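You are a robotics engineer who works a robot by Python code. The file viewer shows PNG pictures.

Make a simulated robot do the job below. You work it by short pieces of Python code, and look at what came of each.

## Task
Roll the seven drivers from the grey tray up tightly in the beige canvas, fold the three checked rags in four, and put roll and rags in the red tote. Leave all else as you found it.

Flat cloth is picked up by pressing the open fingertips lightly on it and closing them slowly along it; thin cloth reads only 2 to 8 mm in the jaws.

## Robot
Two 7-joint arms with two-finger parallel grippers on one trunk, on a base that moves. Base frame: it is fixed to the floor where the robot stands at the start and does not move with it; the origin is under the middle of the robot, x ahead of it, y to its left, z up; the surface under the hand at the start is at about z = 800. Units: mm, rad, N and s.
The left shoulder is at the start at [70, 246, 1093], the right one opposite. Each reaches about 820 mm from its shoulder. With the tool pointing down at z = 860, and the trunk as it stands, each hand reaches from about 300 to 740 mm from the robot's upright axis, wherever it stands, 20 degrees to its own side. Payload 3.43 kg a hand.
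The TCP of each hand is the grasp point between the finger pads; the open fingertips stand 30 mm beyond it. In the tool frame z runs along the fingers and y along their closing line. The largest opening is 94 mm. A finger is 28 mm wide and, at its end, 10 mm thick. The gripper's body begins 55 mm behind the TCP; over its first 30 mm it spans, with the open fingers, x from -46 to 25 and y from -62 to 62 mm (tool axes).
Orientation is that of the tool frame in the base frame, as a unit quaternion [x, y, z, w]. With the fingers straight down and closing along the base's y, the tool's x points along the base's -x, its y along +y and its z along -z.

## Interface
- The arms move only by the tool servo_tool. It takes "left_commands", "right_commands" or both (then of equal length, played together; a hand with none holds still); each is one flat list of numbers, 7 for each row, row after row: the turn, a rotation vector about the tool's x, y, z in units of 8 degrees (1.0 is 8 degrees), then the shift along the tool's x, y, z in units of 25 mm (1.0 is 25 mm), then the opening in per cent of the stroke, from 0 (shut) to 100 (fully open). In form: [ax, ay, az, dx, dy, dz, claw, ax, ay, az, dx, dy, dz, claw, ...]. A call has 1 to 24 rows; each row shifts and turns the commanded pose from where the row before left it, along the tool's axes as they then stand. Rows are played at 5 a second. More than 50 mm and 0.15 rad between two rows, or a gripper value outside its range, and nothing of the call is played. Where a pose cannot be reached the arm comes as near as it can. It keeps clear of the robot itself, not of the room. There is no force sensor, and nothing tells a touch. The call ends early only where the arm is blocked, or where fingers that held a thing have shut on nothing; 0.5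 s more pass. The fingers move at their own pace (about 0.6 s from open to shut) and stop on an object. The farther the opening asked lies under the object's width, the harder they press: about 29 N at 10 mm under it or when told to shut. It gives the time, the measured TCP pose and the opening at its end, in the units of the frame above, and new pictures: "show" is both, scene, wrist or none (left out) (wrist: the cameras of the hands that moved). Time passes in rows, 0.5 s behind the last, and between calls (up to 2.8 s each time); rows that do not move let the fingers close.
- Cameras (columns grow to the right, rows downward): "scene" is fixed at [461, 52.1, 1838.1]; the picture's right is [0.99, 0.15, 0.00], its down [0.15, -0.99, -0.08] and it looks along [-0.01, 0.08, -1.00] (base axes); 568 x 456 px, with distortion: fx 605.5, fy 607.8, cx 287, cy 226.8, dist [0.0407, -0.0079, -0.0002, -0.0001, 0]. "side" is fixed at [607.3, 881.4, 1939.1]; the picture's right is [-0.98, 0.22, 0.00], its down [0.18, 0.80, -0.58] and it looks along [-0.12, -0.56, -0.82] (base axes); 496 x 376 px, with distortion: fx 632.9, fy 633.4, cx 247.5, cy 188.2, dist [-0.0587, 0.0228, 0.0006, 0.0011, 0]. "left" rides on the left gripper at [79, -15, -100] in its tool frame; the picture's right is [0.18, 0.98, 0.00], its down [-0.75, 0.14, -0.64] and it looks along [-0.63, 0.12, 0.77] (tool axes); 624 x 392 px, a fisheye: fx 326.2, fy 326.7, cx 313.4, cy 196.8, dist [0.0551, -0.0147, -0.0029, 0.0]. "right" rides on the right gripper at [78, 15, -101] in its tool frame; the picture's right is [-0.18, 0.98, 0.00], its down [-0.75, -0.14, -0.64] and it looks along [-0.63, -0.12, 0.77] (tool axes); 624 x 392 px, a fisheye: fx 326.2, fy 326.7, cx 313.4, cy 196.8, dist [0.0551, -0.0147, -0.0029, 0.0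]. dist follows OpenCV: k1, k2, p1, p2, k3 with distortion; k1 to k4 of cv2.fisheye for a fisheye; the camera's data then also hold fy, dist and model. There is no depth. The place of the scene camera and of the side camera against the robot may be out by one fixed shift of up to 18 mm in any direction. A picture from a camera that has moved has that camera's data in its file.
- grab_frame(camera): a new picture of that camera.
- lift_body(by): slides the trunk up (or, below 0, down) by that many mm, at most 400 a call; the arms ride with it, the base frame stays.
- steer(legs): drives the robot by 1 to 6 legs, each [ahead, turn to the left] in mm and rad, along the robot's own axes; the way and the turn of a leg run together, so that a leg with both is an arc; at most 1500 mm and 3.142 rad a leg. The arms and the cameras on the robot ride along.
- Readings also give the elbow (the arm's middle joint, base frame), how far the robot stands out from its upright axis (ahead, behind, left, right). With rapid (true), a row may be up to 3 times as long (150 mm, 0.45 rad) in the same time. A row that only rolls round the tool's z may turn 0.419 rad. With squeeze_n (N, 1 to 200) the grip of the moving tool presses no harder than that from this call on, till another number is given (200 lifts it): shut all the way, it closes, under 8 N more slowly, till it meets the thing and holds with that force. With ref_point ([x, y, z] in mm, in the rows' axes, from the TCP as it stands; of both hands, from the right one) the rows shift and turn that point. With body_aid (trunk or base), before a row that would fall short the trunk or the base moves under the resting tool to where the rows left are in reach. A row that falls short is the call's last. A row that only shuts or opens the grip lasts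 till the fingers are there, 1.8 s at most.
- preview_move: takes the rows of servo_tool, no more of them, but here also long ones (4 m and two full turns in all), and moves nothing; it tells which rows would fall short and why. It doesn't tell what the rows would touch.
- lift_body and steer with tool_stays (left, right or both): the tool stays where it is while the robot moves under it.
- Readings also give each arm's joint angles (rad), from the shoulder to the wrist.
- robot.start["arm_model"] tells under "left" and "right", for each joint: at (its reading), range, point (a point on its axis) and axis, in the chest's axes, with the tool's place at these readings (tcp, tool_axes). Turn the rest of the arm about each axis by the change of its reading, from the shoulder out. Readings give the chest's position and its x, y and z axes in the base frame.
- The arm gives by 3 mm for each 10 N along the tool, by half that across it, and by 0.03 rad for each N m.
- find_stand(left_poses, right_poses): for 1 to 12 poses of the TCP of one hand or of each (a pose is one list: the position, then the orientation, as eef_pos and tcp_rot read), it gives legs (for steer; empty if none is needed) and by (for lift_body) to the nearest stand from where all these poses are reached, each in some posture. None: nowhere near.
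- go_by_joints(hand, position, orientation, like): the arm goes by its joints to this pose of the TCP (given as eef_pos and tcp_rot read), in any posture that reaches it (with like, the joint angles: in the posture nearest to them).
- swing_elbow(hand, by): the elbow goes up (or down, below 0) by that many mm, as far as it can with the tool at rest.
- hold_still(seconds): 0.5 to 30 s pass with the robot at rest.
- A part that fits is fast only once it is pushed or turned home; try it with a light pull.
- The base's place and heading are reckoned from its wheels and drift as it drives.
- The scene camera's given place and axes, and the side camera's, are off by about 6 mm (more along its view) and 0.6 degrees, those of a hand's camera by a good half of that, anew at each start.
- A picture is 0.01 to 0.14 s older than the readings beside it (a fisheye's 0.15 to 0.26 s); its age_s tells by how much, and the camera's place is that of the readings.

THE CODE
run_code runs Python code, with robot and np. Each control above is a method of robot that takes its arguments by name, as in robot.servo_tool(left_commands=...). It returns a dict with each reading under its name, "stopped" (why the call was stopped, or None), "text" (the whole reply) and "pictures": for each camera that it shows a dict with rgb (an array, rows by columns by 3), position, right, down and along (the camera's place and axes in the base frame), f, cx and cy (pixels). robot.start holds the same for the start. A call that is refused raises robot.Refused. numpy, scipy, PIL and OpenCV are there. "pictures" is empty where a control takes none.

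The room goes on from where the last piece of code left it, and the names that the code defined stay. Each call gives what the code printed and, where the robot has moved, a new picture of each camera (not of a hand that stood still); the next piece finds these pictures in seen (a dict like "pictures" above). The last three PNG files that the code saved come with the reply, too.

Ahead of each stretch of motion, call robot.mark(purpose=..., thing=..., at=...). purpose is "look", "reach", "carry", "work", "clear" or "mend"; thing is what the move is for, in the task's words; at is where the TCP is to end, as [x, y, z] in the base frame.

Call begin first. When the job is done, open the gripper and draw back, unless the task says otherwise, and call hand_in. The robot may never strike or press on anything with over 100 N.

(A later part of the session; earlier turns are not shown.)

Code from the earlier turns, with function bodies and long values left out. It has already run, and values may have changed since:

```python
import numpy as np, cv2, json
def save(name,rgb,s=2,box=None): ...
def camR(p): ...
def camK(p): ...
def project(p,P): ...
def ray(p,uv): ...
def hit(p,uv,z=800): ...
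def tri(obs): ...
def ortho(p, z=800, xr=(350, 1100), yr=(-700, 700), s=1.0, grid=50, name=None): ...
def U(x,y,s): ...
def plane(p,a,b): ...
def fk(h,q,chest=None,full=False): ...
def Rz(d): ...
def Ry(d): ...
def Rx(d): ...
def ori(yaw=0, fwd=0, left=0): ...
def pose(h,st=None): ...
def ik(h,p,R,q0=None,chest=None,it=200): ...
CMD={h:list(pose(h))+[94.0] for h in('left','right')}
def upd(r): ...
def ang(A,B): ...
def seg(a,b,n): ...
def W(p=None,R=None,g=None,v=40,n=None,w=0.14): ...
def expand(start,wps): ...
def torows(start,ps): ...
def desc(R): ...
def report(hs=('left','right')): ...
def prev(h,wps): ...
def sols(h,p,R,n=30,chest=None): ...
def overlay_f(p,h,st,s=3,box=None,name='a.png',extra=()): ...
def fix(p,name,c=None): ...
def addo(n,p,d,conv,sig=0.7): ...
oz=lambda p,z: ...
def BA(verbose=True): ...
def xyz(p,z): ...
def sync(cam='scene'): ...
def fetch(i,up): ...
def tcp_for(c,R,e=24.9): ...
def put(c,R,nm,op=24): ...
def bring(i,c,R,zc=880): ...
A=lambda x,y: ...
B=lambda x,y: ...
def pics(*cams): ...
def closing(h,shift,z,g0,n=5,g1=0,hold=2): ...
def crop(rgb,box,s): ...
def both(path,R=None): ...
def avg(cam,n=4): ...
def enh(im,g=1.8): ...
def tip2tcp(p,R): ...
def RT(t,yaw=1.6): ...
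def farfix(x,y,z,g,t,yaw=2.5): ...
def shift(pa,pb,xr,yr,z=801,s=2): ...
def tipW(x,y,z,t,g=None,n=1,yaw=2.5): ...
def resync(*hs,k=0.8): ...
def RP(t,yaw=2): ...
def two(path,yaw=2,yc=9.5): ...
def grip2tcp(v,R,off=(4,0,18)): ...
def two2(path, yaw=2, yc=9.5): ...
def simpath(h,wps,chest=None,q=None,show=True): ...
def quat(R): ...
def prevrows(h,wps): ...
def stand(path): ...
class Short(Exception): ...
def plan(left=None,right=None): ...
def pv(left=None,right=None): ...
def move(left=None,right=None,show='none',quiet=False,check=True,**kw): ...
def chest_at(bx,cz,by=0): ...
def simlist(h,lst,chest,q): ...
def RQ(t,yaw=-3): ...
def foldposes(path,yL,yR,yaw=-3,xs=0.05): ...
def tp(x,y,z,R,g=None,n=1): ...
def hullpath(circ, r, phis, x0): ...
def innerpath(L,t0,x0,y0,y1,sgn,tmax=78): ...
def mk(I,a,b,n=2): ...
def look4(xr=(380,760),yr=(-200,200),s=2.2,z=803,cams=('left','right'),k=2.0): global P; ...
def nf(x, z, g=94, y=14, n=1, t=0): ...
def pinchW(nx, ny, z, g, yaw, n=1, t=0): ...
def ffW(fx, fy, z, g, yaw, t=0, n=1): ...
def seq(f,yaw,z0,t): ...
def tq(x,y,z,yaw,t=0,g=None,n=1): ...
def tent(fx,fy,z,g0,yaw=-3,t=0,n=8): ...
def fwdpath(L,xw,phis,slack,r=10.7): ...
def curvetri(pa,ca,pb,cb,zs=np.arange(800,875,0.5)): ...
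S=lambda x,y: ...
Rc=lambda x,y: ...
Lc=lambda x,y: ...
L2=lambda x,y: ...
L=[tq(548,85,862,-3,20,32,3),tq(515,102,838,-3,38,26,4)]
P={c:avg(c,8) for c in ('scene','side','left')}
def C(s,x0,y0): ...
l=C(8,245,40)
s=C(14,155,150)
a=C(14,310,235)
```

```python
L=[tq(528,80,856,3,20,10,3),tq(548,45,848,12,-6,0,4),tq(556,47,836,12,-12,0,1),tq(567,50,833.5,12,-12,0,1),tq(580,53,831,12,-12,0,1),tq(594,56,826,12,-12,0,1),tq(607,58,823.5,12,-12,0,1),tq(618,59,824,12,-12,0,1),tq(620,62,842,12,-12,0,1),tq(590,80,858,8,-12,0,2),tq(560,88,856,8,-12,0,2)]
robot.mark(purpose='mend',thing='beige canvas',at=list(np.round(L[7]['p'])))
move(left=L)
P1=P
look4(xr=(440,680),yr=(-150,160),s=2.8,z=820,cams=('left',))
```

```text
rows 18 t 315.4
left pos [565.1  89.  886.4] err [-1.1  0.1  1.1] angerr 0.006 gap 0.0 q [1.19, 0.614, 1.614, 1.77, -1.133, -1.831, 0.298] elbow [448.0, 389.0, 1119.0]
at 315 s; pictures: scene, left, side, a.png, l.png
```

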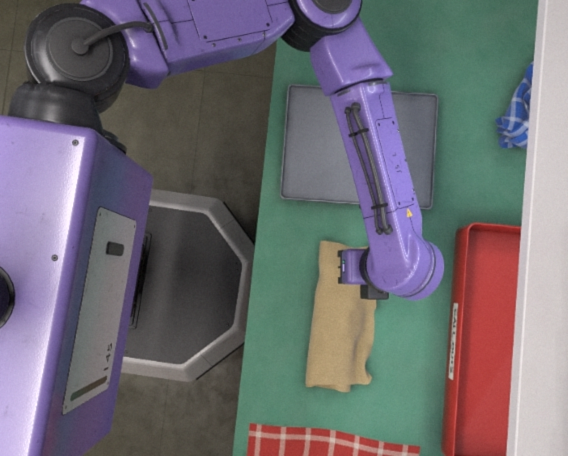

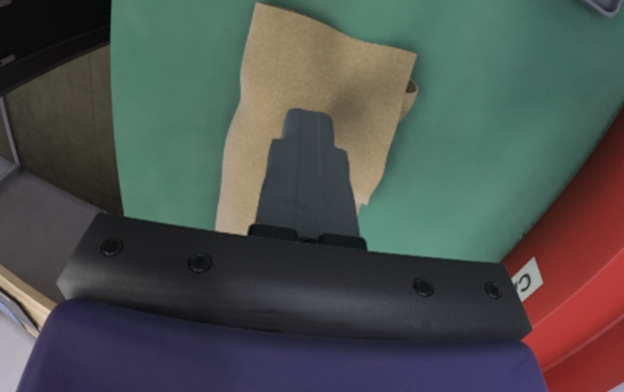

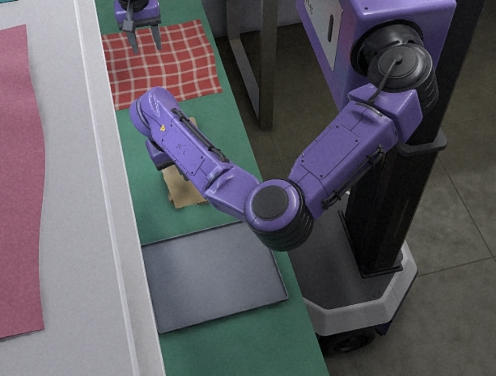

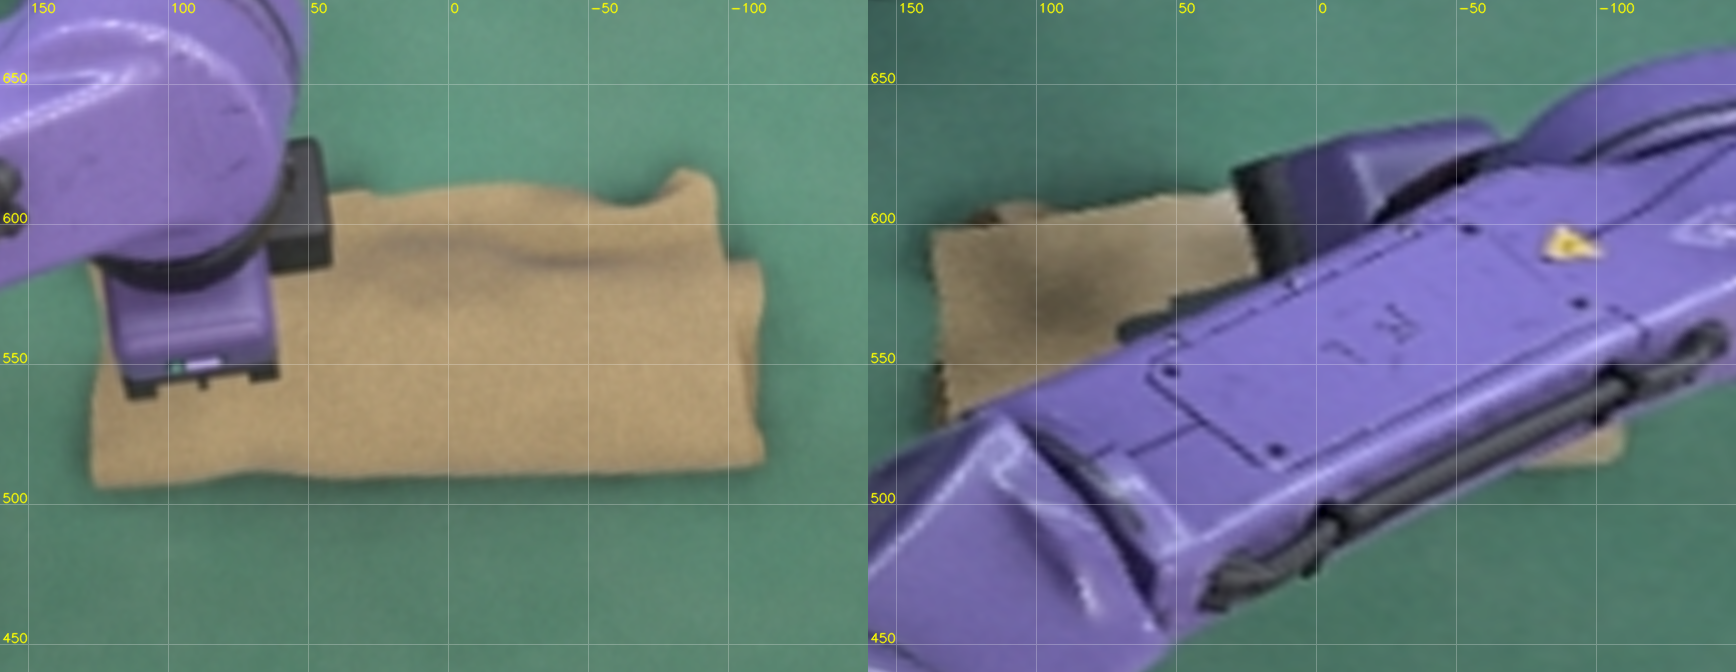

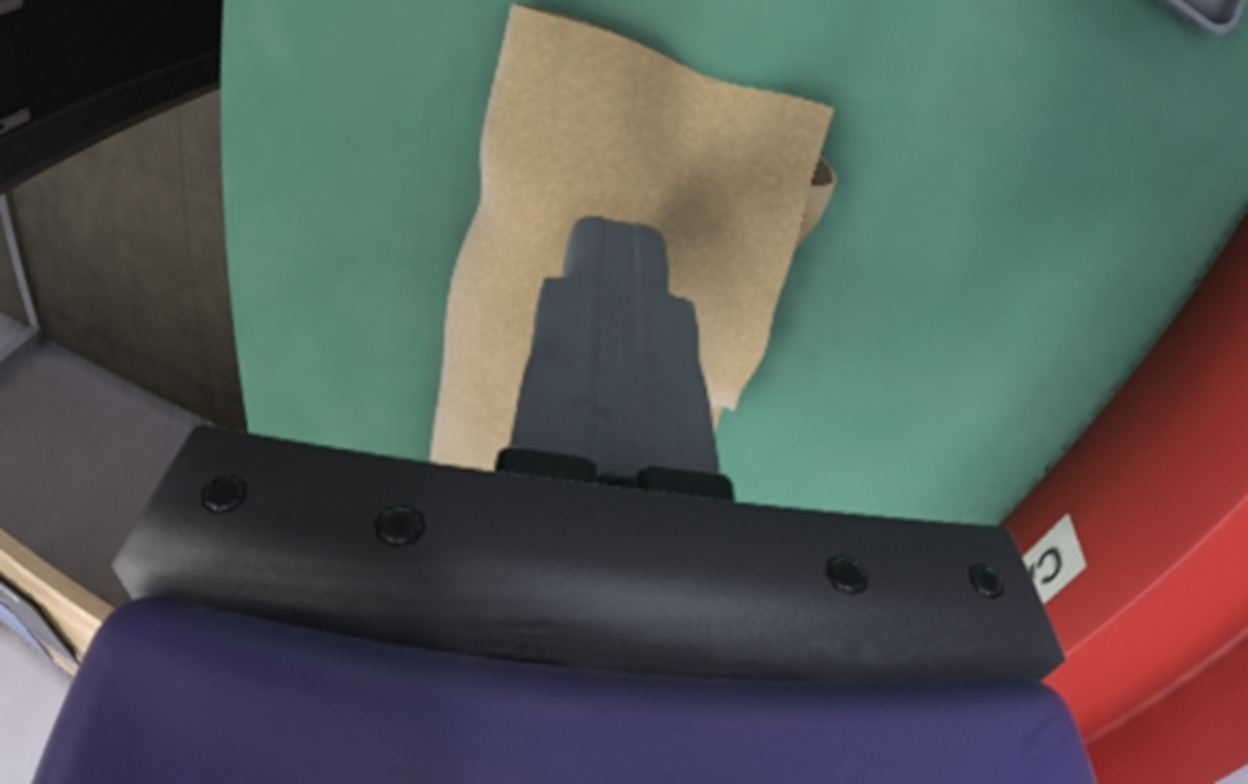

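```python
print(np.round(CMD['left'][1],2)); print(np.round(RQ(35),2))
L=[tp(600,45,865,Rz(-45)@ori(-90,5),50,5),tp(642,-10,850,RQ(35,0),90,6)]
L2=[tp(630,-10,811,RQ(35,0),90,3),tp(606,-10,804,RQ(5,0),90,5)]
print(pv(L+L2))
q=simpath('left',L+L2)
```

```text
[[-0.14  0.97 -0.21]
 [ 0.99  0.14 -0.03]
 [ 0.   -0.21 -0.98]]
[[ 0.82 -0.05  0.57]
 [-0.04 -1.   -0.03]
 [ 0.57  0.   -0.82]]
every row is in reach
left [598.  47. 895.] err 0.1 0.001 [ 1.12  0.52  1.71  1.79 -1.45 -1.79 -0.56] elbow [ 452.  366. 1099.] wrist [ 586.   58. 1084.]
left [625. -10. 875.] err 0.0 0.000 [ 1.14  0.35  1.47  1.79 -2.13 -1.7  -1.03] elbow [ 467.  317. 1091.] wrist [ 516.  -10. 1030.]
left [613. -10. 836.] err 0.2 0.001 [ 1.08  0.33  1.41  1.75 -2.23 -1.64 -1.  ] elbow [ 460.  312. 1075.] wrist [504. -10. 991.]
left [603. -10. 834.] err 0.0 0.000 [ 1.11  0.28  1.56  1.53 -1.59 -1.68 -1.33] elbow [ 468.  298. 1085.] wrist [ 587.  -10. 1023.]
at 315 s; pictures: scene, side
```

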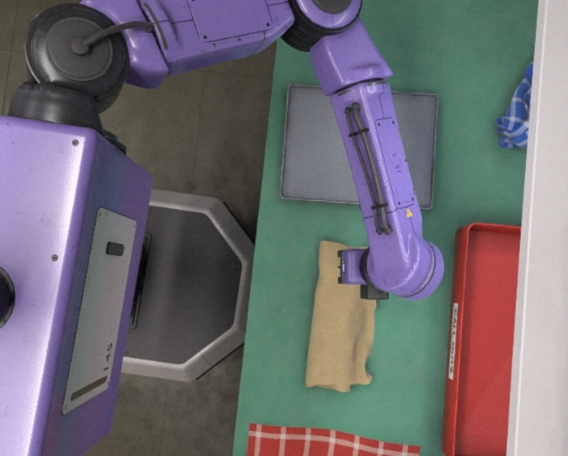

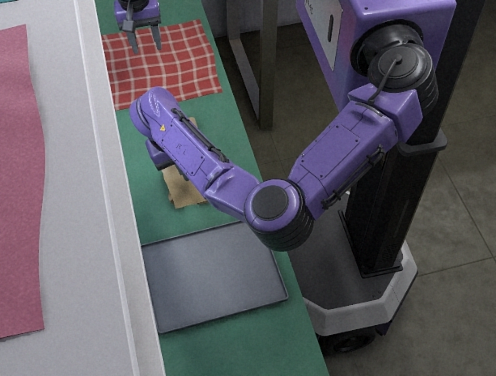

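```python
robot.mark(purpose='reach',thing='beige canvas',at=list(np.round(L2[0]['p'])))
L=[tp(600,45,865,Rz(-45)@ori(-90,5),50,5),tp(640,-10,848,RQ(30,0),90,6)]
move(left=L)
P1=P
look4(xr=(440,680),yr=(-150,160),s=2.8,z=815,cams=('left',))
```

```text
rows 14 t 318.7
left pos [624.5 -10.8 875.1] err [-0.5 -0.8  1.1] angerr 0.007 gap 89.9 q [1.131, 0.339, 1.515, 1.765, -2.025, -1.714, -1.084] elbow [467.0, 315.0, 1090.0]
at 319 s; pictures: scene, left, side, a.png, l.png
```

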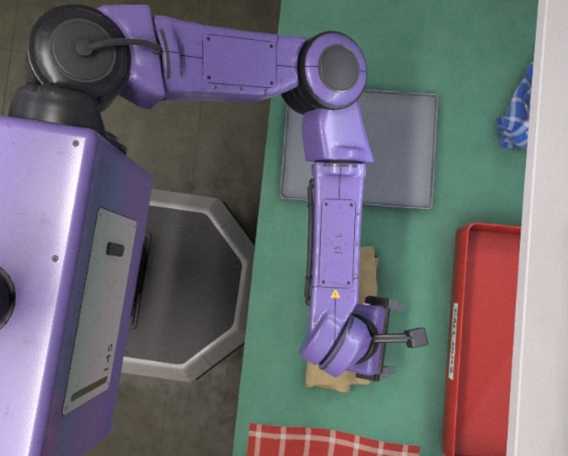

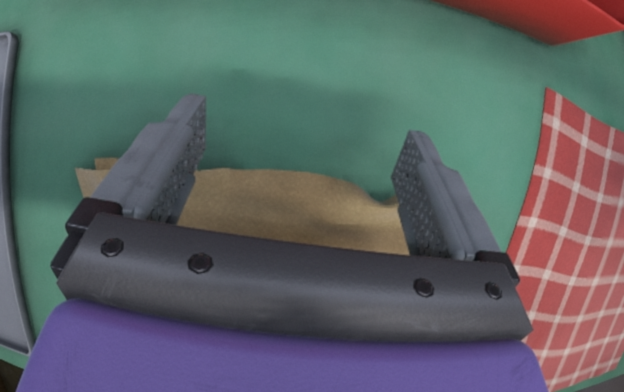

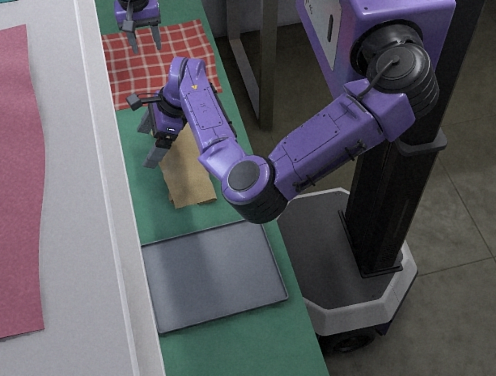

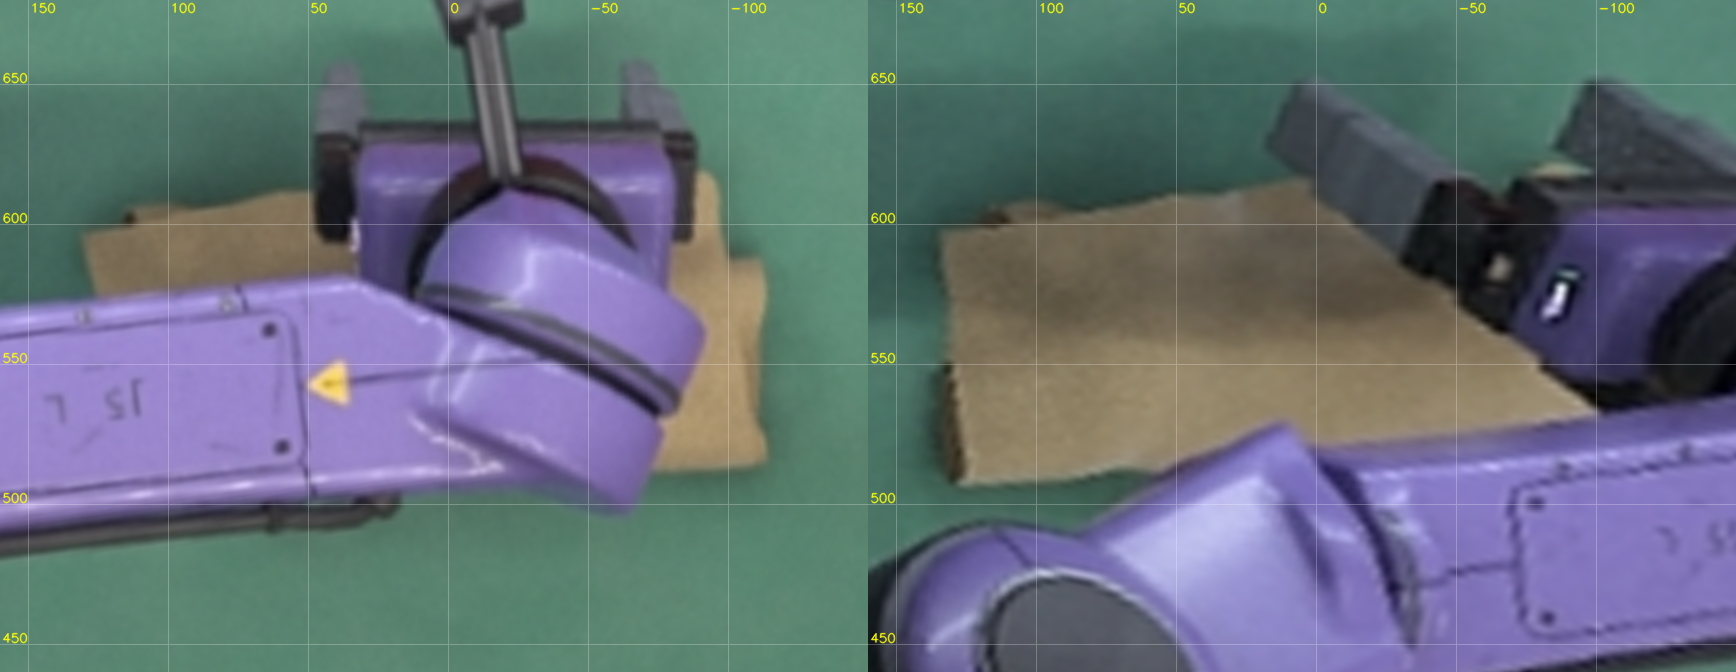

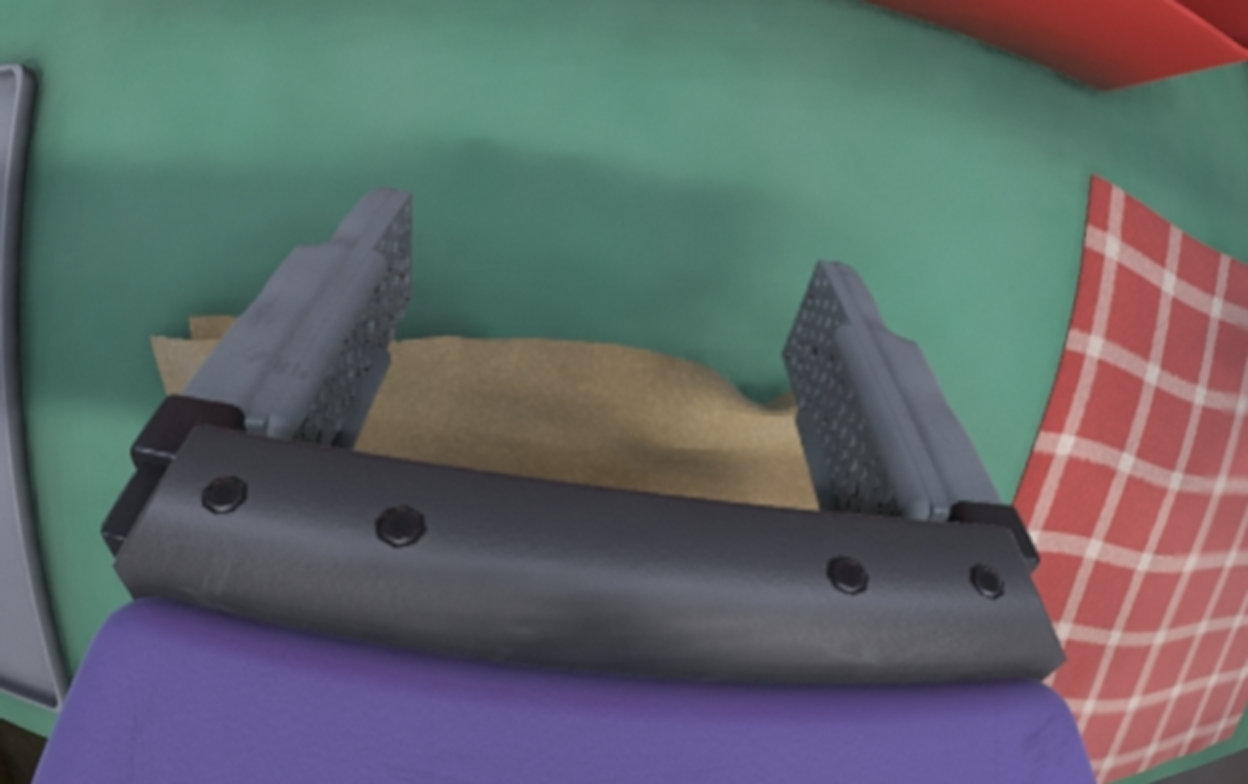

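```python
print(P['left']['position'])
im=ortho(P1['scene'],815,(560,640),(-110,140),5,grid=10,name='a.png')
# scene edge points from the ortho at z=815 (earlier picture)
pts=[(611,40),(610,25),(612,10),(614,-10),(614,-28),(611,-42),(607,-55),(607,-65),(611,-73)]
uv=[project(P1['scene'],[x,y,815])[0] for x,y in pts]
curvetri(P1['scene'],uv,P['left'],[L2(330,340),L2(395,342),L2(450,336),L2(520,339),L2(600,343),L2(660,352),L2(710,368),L2(745,396),L2(770,404),L2(792,392),L2(820,370)],zs=np.arange(795,850,0.5))
```

```text
[ 636.11042388   -3.25683689 1000.70868417]
Traceback (most recent call last):
  File "code146", line 6, in <module>
    curvetri(P1['scene'],uv,P['left'],[L2(330,340),L2(395,342),L2(450,336),L2(520,339),L2(600,343),L2(660,352),L2(710,368),L2(745,396),L2(770,404),L2(792,392),L2(820,370)],zs=np.arange(795,850,0.5))
                                       ~~^^^^^^^^^
TypeError: 'list' object is not callable
at 319 s; pictures: a.png
```

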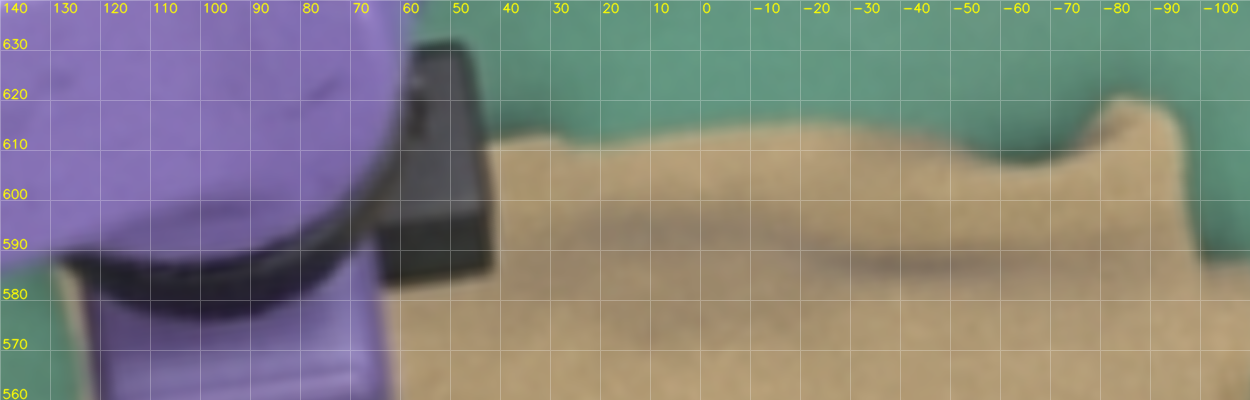

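```python
h2=C(2,0,0)
pts=[(612,40),(612.5,32),(610.5,22),(612.5,10),(615,-10),(615.5,-28),(613,-42),(609,-55),(607,-65),(610,-73)]
uv=[project(P1['scene'],[x,y,815])[0] for x,y in pts]
curvetri(P1['scene'],uv,P['left'],[h2(330,340),h2(395,342),h2(450,336),h2(520,339),h2(600,343),h2(660,352),h2(710,368),h2(745,396),h2(770,404),h2(792,392),h2(820,370)],zs=np.arange(795,850,0.5))
print(hit(P['left'],h2(152,337),812),hit(P['left'],h2(152,337),820))
```

```text
[612.1  39.9 814.5] res 0.2
[613.7  31.8 807. ] res 0.1
[613.4  21.3 795. ] res 0.8
[615.2   9.1 796.5] res 0.2
[617.6 -11.2 798. ] res 0.4
[618.1 -29.5 798. ] res 0.0
[616. -44. 795.] res 0.7
[611.9 -57.3 795. ] res 0.4
[608.6 -66.4 804. ] res 0.1
[611.2 -74.1 806.5] res 0.1
[600.89893624 129.67707614 812.        ] [602.39167041 124.04155751 820.        ]
at 319 s; pictures: none, as the robot has not moved
```

```python
L=[tp(600,15,862,Rz(-45)@ori(-90,5),94,5),tq(550,38,846,-3,0,94,5)]
robot.mark(purpose='reach',thing='roll of drivers in the beige canvas',at=[550,38,832])
move(left=L)
look4(xr=(440,680),yr=(-150,160),s=2.8,z=815,cams=('left',))
```

```text
rows 13 t 321.8
left pos [549.3  37.5 877. ] err [-0.7 -0.5  1. ] angerr 0.006 gap 93.9 q [1.119, 0.499, 1.614, 1.862, -1.426, -1.834, 0.326] elbow [454.0, 359.0, 1097.0]
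at 322 s; pictures: scene, left, side, a.png, l.png
```

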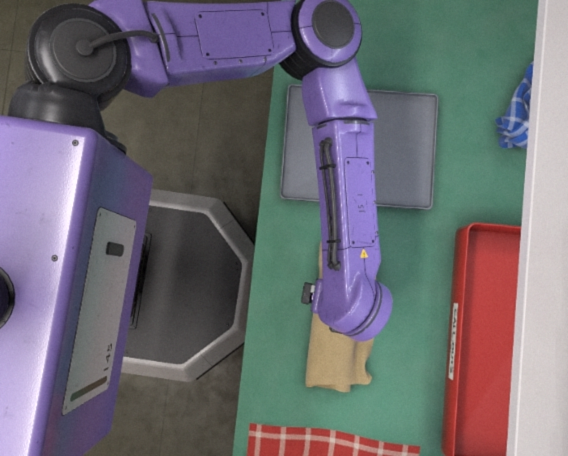

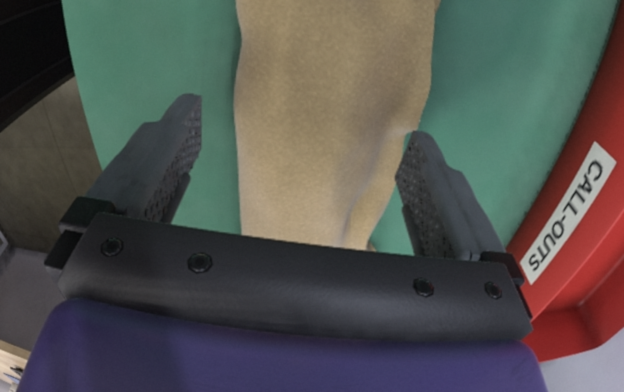

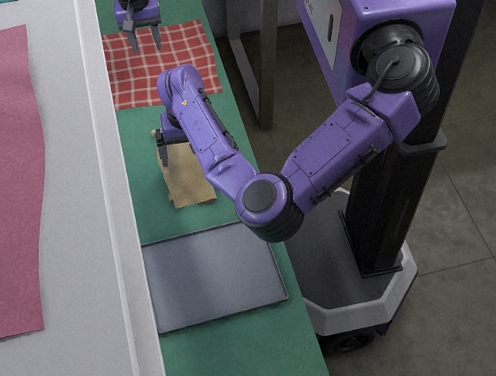

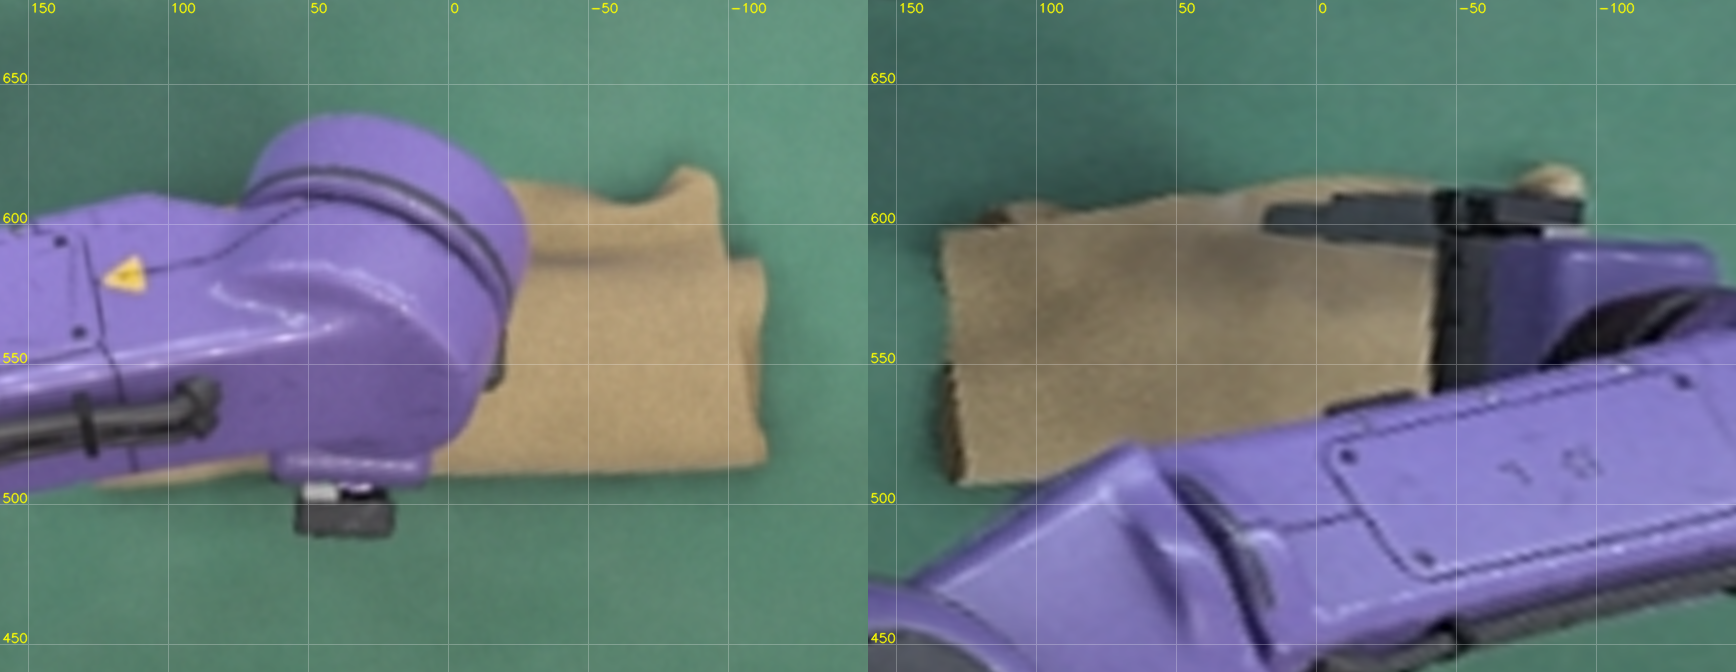

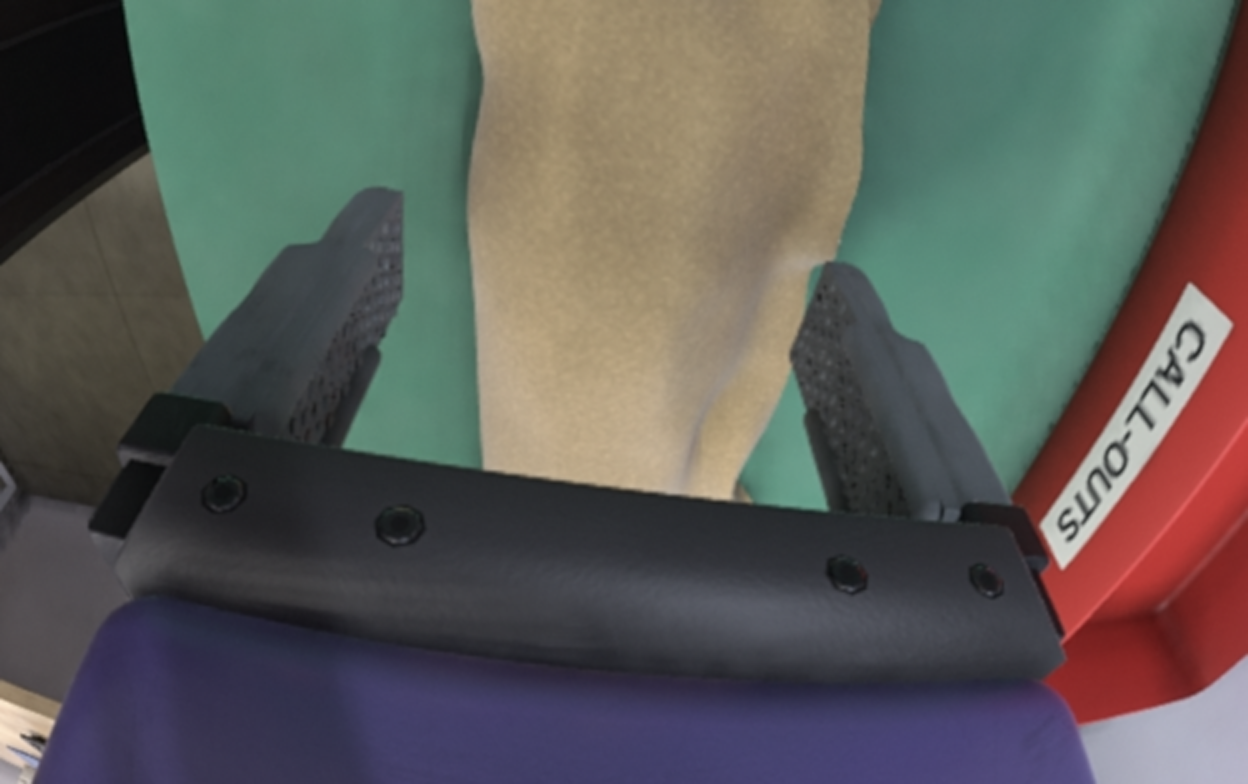

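```python
L=[tq(550,38,824,-3,0,94,2),tq(550,38,802,-3,0,94,4),tq(553,38,803,-3,0,82,3),tq(554,38,803.5,-3,0,72,3)]
move(left=L)
look4(xr=(440,680),yr=(-150,160),s=2.8,z=815,cams=('left',))
```

```text
rows 12 t 329.4
left pos [553.3  38.  834.6] err [-0.7  0.   1.1] angerr 0.006 gap 70.2 q [1.028, 0.475, 1.611, 1.777, -1.545, -1.766, 0.244] elbow [445.0, 352.0, 1074.0]
at 329 s; pictures: scene, left, side, a.png, l.png
```

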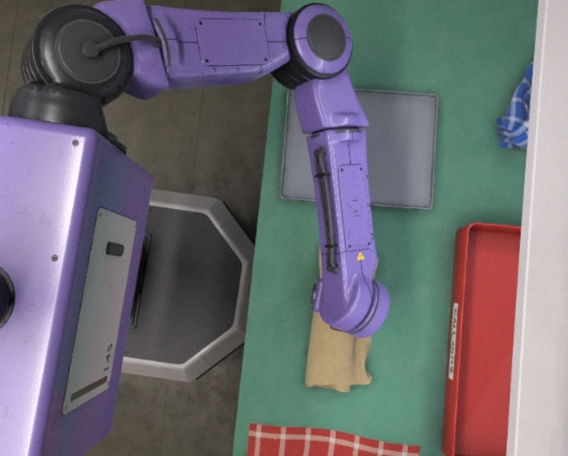

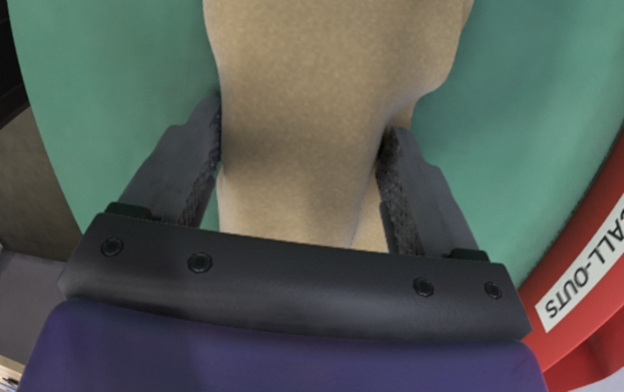

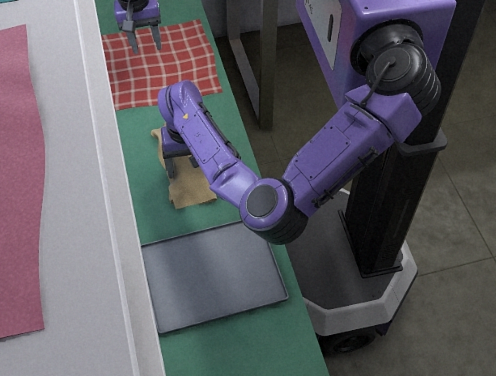

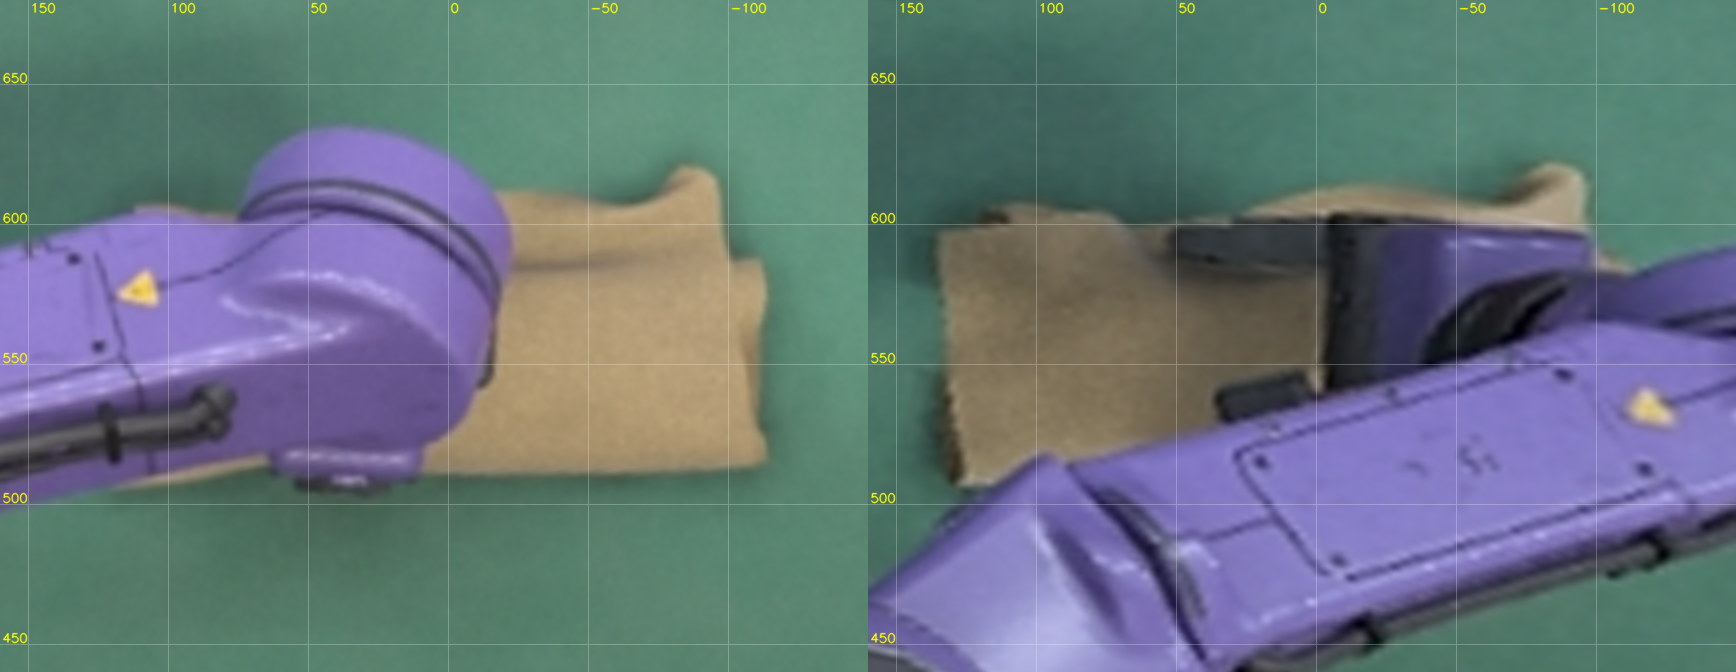

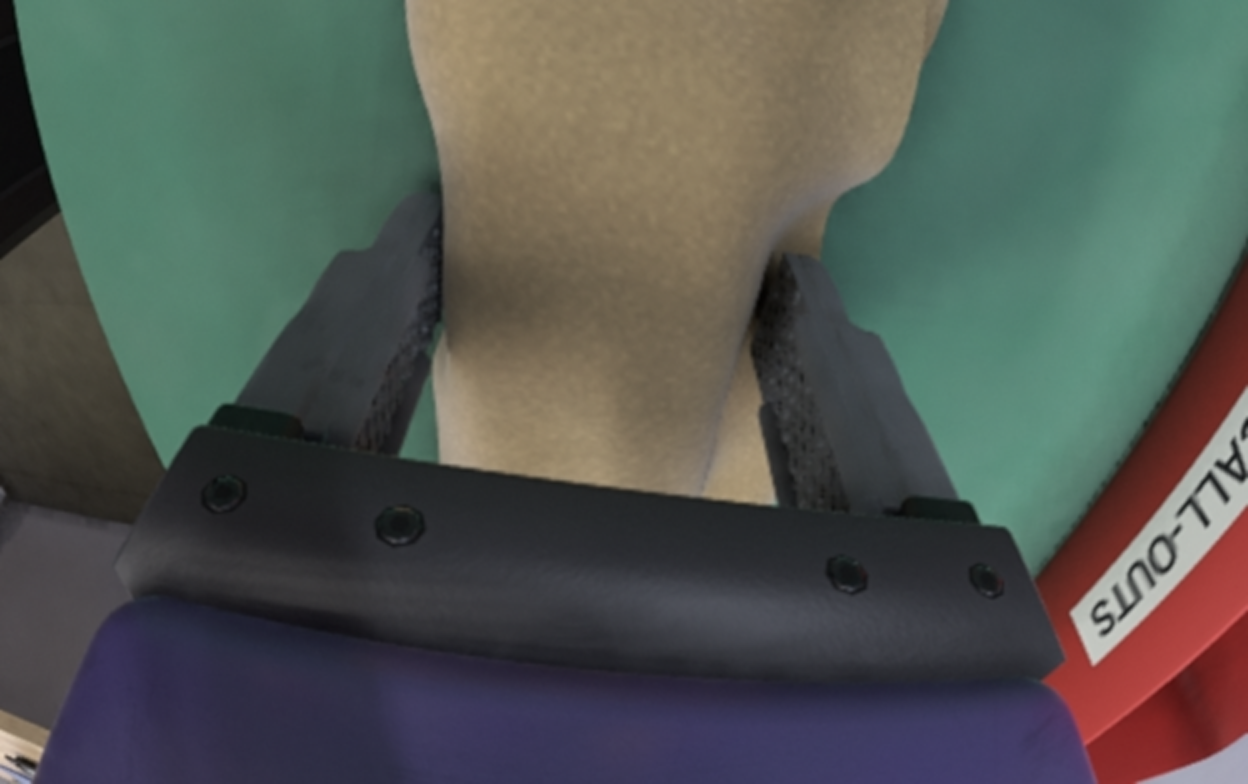

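```python
r=move(left=[W(g=66,n=1),W(g=60,n=1),W(g=54,n=1)])
print(r['text'][:600])
look4(xr=(440,680),yr=(-150,160),s=2.8,z=815,cams=('left',))
```

```text
rows 3 t 330.6
left pos [553.8  37.7 835.6] err [-0.2 -0.3  2.1] angerr 0.003 gap 57.0 q [1.033, 0.473, 1.611, 1.775, -1.538, -1.768, 0.244] elbow [445.0, 352.0, 1075.0]
t: 330.6
left_eef_pos: [553.8, 37.7, 835.6]
left_tcp_rot: [0.725, 0.689, 0.001, 0.001]
left_finger_gap: 57.0
left_joint angles: [1.033, 0.473, 1.611, 1.775, -1.538, -1.768, 0.244]
left_elbow: [445.0, 352.0, 1075.0]
right_eef_pos: [597.9, -259.6, 939.9]
right_tcp_rot: [0.726, 0.687, -0.028, -0.029]
right_finger_gap: 44.3
right_joint angles: [1.557, 1.07, 1.351, 1.913, 1.038, 1.684, -1.185]
right_elbow: [376.0, -486.0, 1204.0]
left joints allow a turn about the tool's z of: [3.142, -2.793]
trunk travel left (down, up): [-793.0, 47.0]
robot x, y, heading: [141.6, -0.8, 0.004]
stands out: [520.0,
at 333 s; pictures: scene, left, side, a.png, l.png
```

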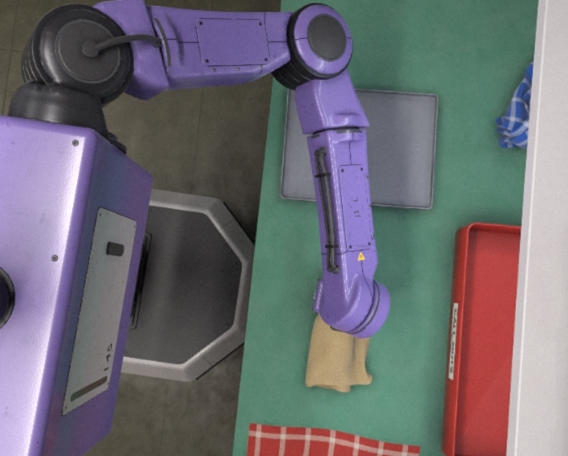

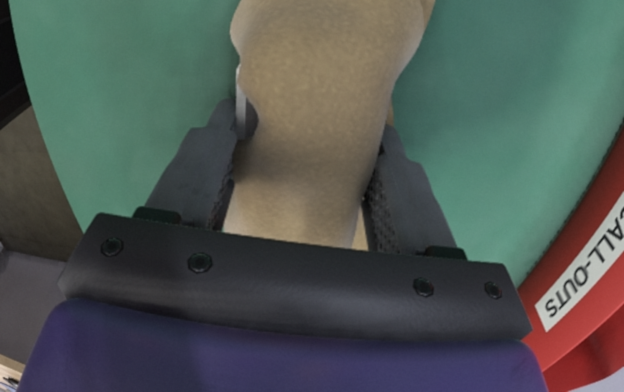

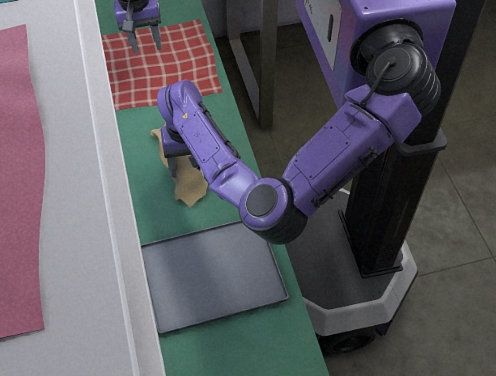

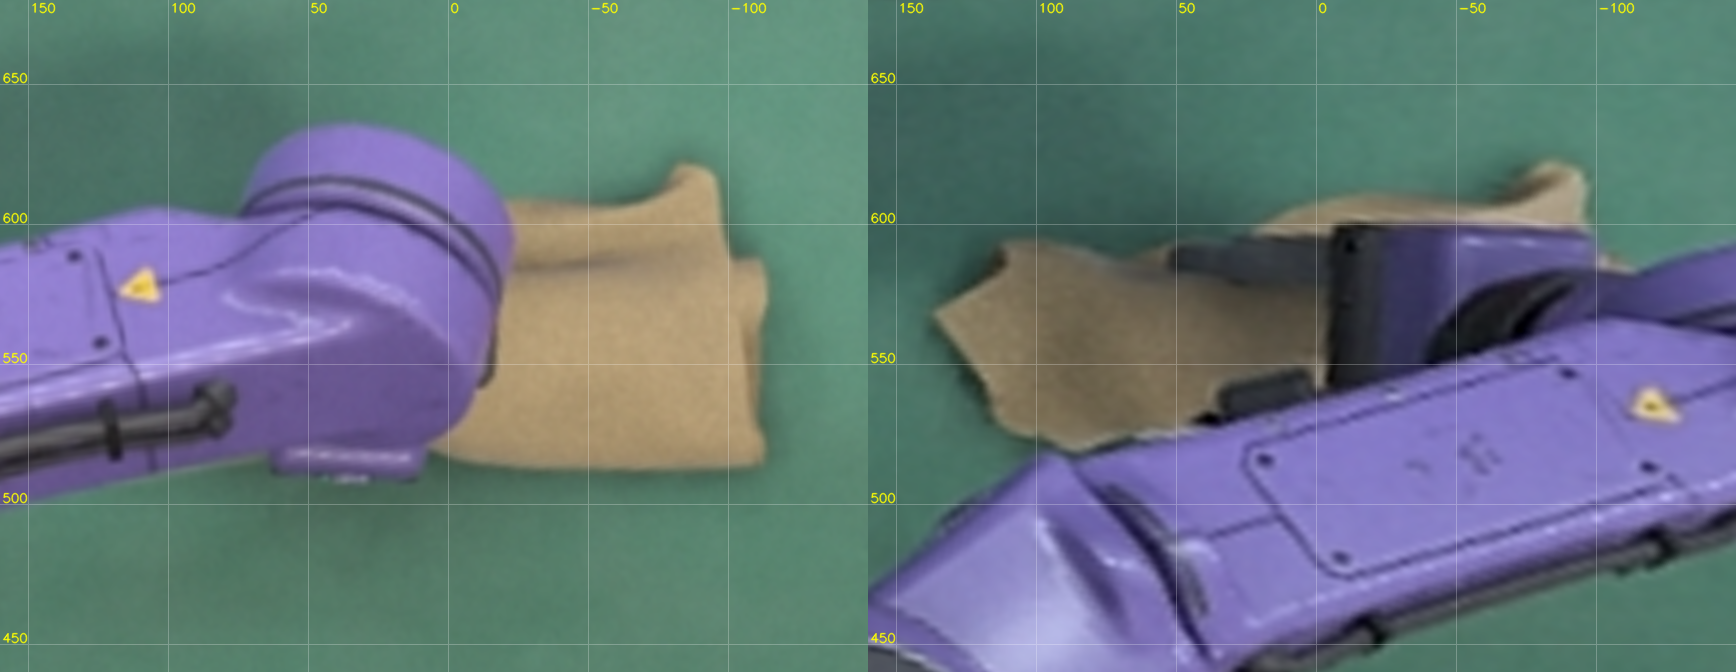

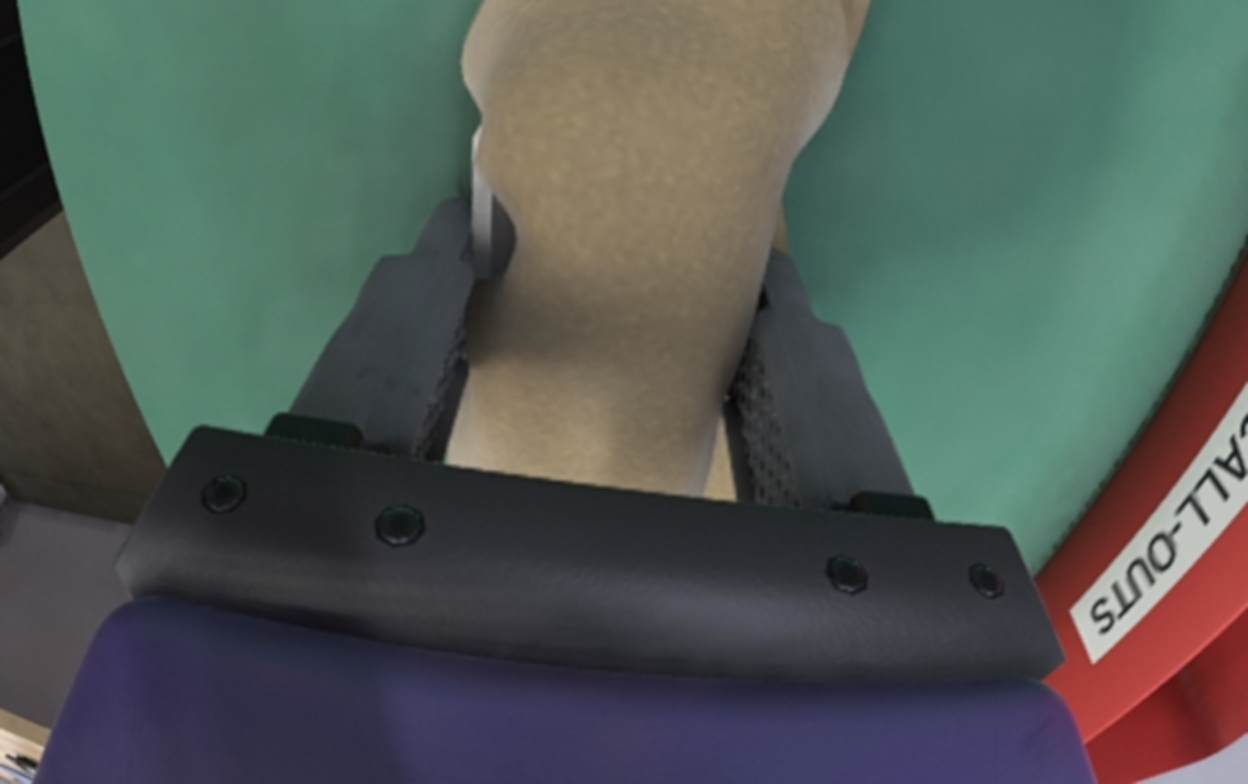

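```python
P={c:avg(c,8) for c in ('scene','side','left','right')}
save('l.png',enh(P['left']['rgb'],1.8),6,(190,0,320,190))
save('s.png',enh(P['side']['rgb'],2.2),11,(145,115,235,215))
print(P['left']['position'])
for uv in [(239,64),(236.5,80),(237,135),(248,138),(257,118),(243,80)]:
    print(uv,[np.round(hit(P['left'],uv,z),1).tolist() for z in (808,816,824,832)])
```

```text
[547.48084046 111.47675828 937.80249892]
(239, 64) [[522.6, 69.7, 808.0], [524.1, 72.3, 816.0], [525.7, 74.9, 824.0], [527.2, 77.5, 832.0]]
(236.5, 80) [[521.7, 62.7, 808.0], [523.3, 65.7, 816.0], [524.9, 68.7, 824.0], [526.5, 71.7, 832.0]]
(237, 135) [[522.3, 36.2, 808.0], [523.9, 40.8, 816.0], [525.4, 45.4, 824.0], [527.0, 50.1, 832.0]]
(248, 138) [[527.5, 35.1, 808.0], [528.7, 39.8, 816.0], [529.9, 44.6, 824.0], [531.2, 49.3, 832.0]]
(257, 118) [[531.2, 45.8, 808.0], [532.2, 49.8, 816.0], [533.2, 53.9, 824.0], [534.2, 57.9, 832.0]]
(243, 80) [[524.5, 62.9, 808.0], [525.9, 65.9, 816.0], [527.3, 68.9, 824.0], [528.8, 71.9, 832.0]]
at 339 s; pictures: l.png, s.png
```

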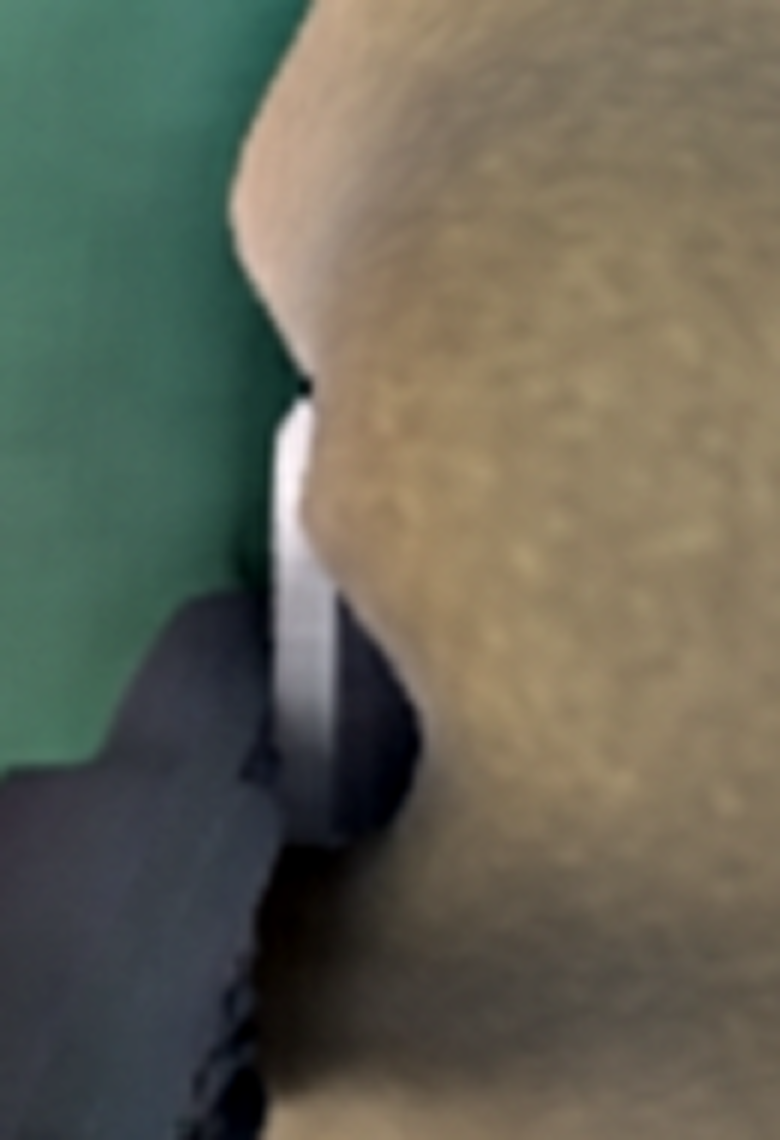

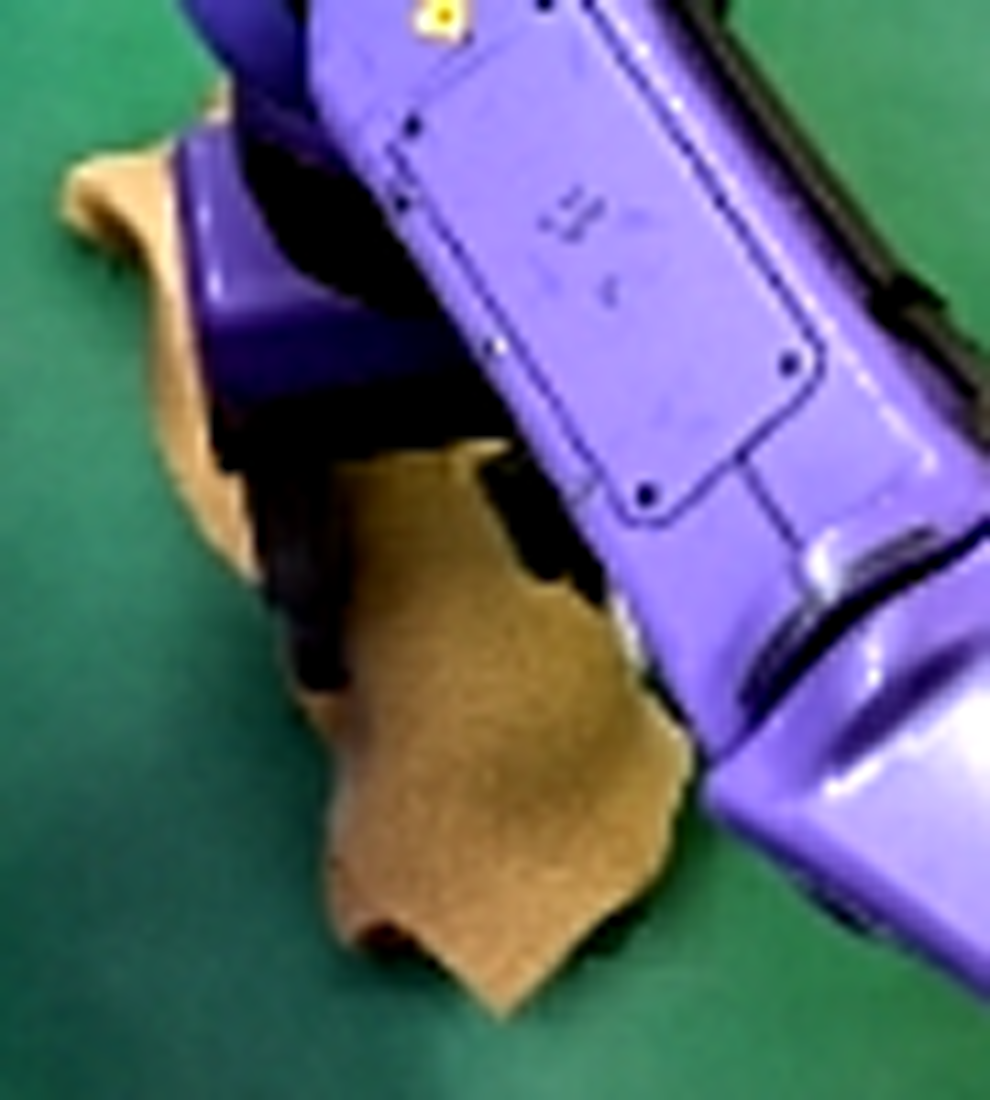

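```python
robot.mark(purpose='mend',thing='roll of drivers in the beige canvas',at=[552,38,834])
r=move(left=[tq(553,38,804,-3,0,64,1),tq(552,38,804,-3,0,72,1),tq(551,38,804.5,-3,0,80,1)])
look4(xr=(440,680),yr=(-150,160),s=2.8,z=815,cams=('left',))
```

```text
rows 3 t 340.2
left pos [550.3  37.9 835.9] err [-0.7 -0.1  1.4] angerr 0.005 gap 79.8 q [1.033, 0.476, 1.606, 1.787, -1.538, -1.768, 0.255] elbow [445.0, 353.0, 1075.0]
at 340 s; pictures: scene, left, side, a.png, l.png
```

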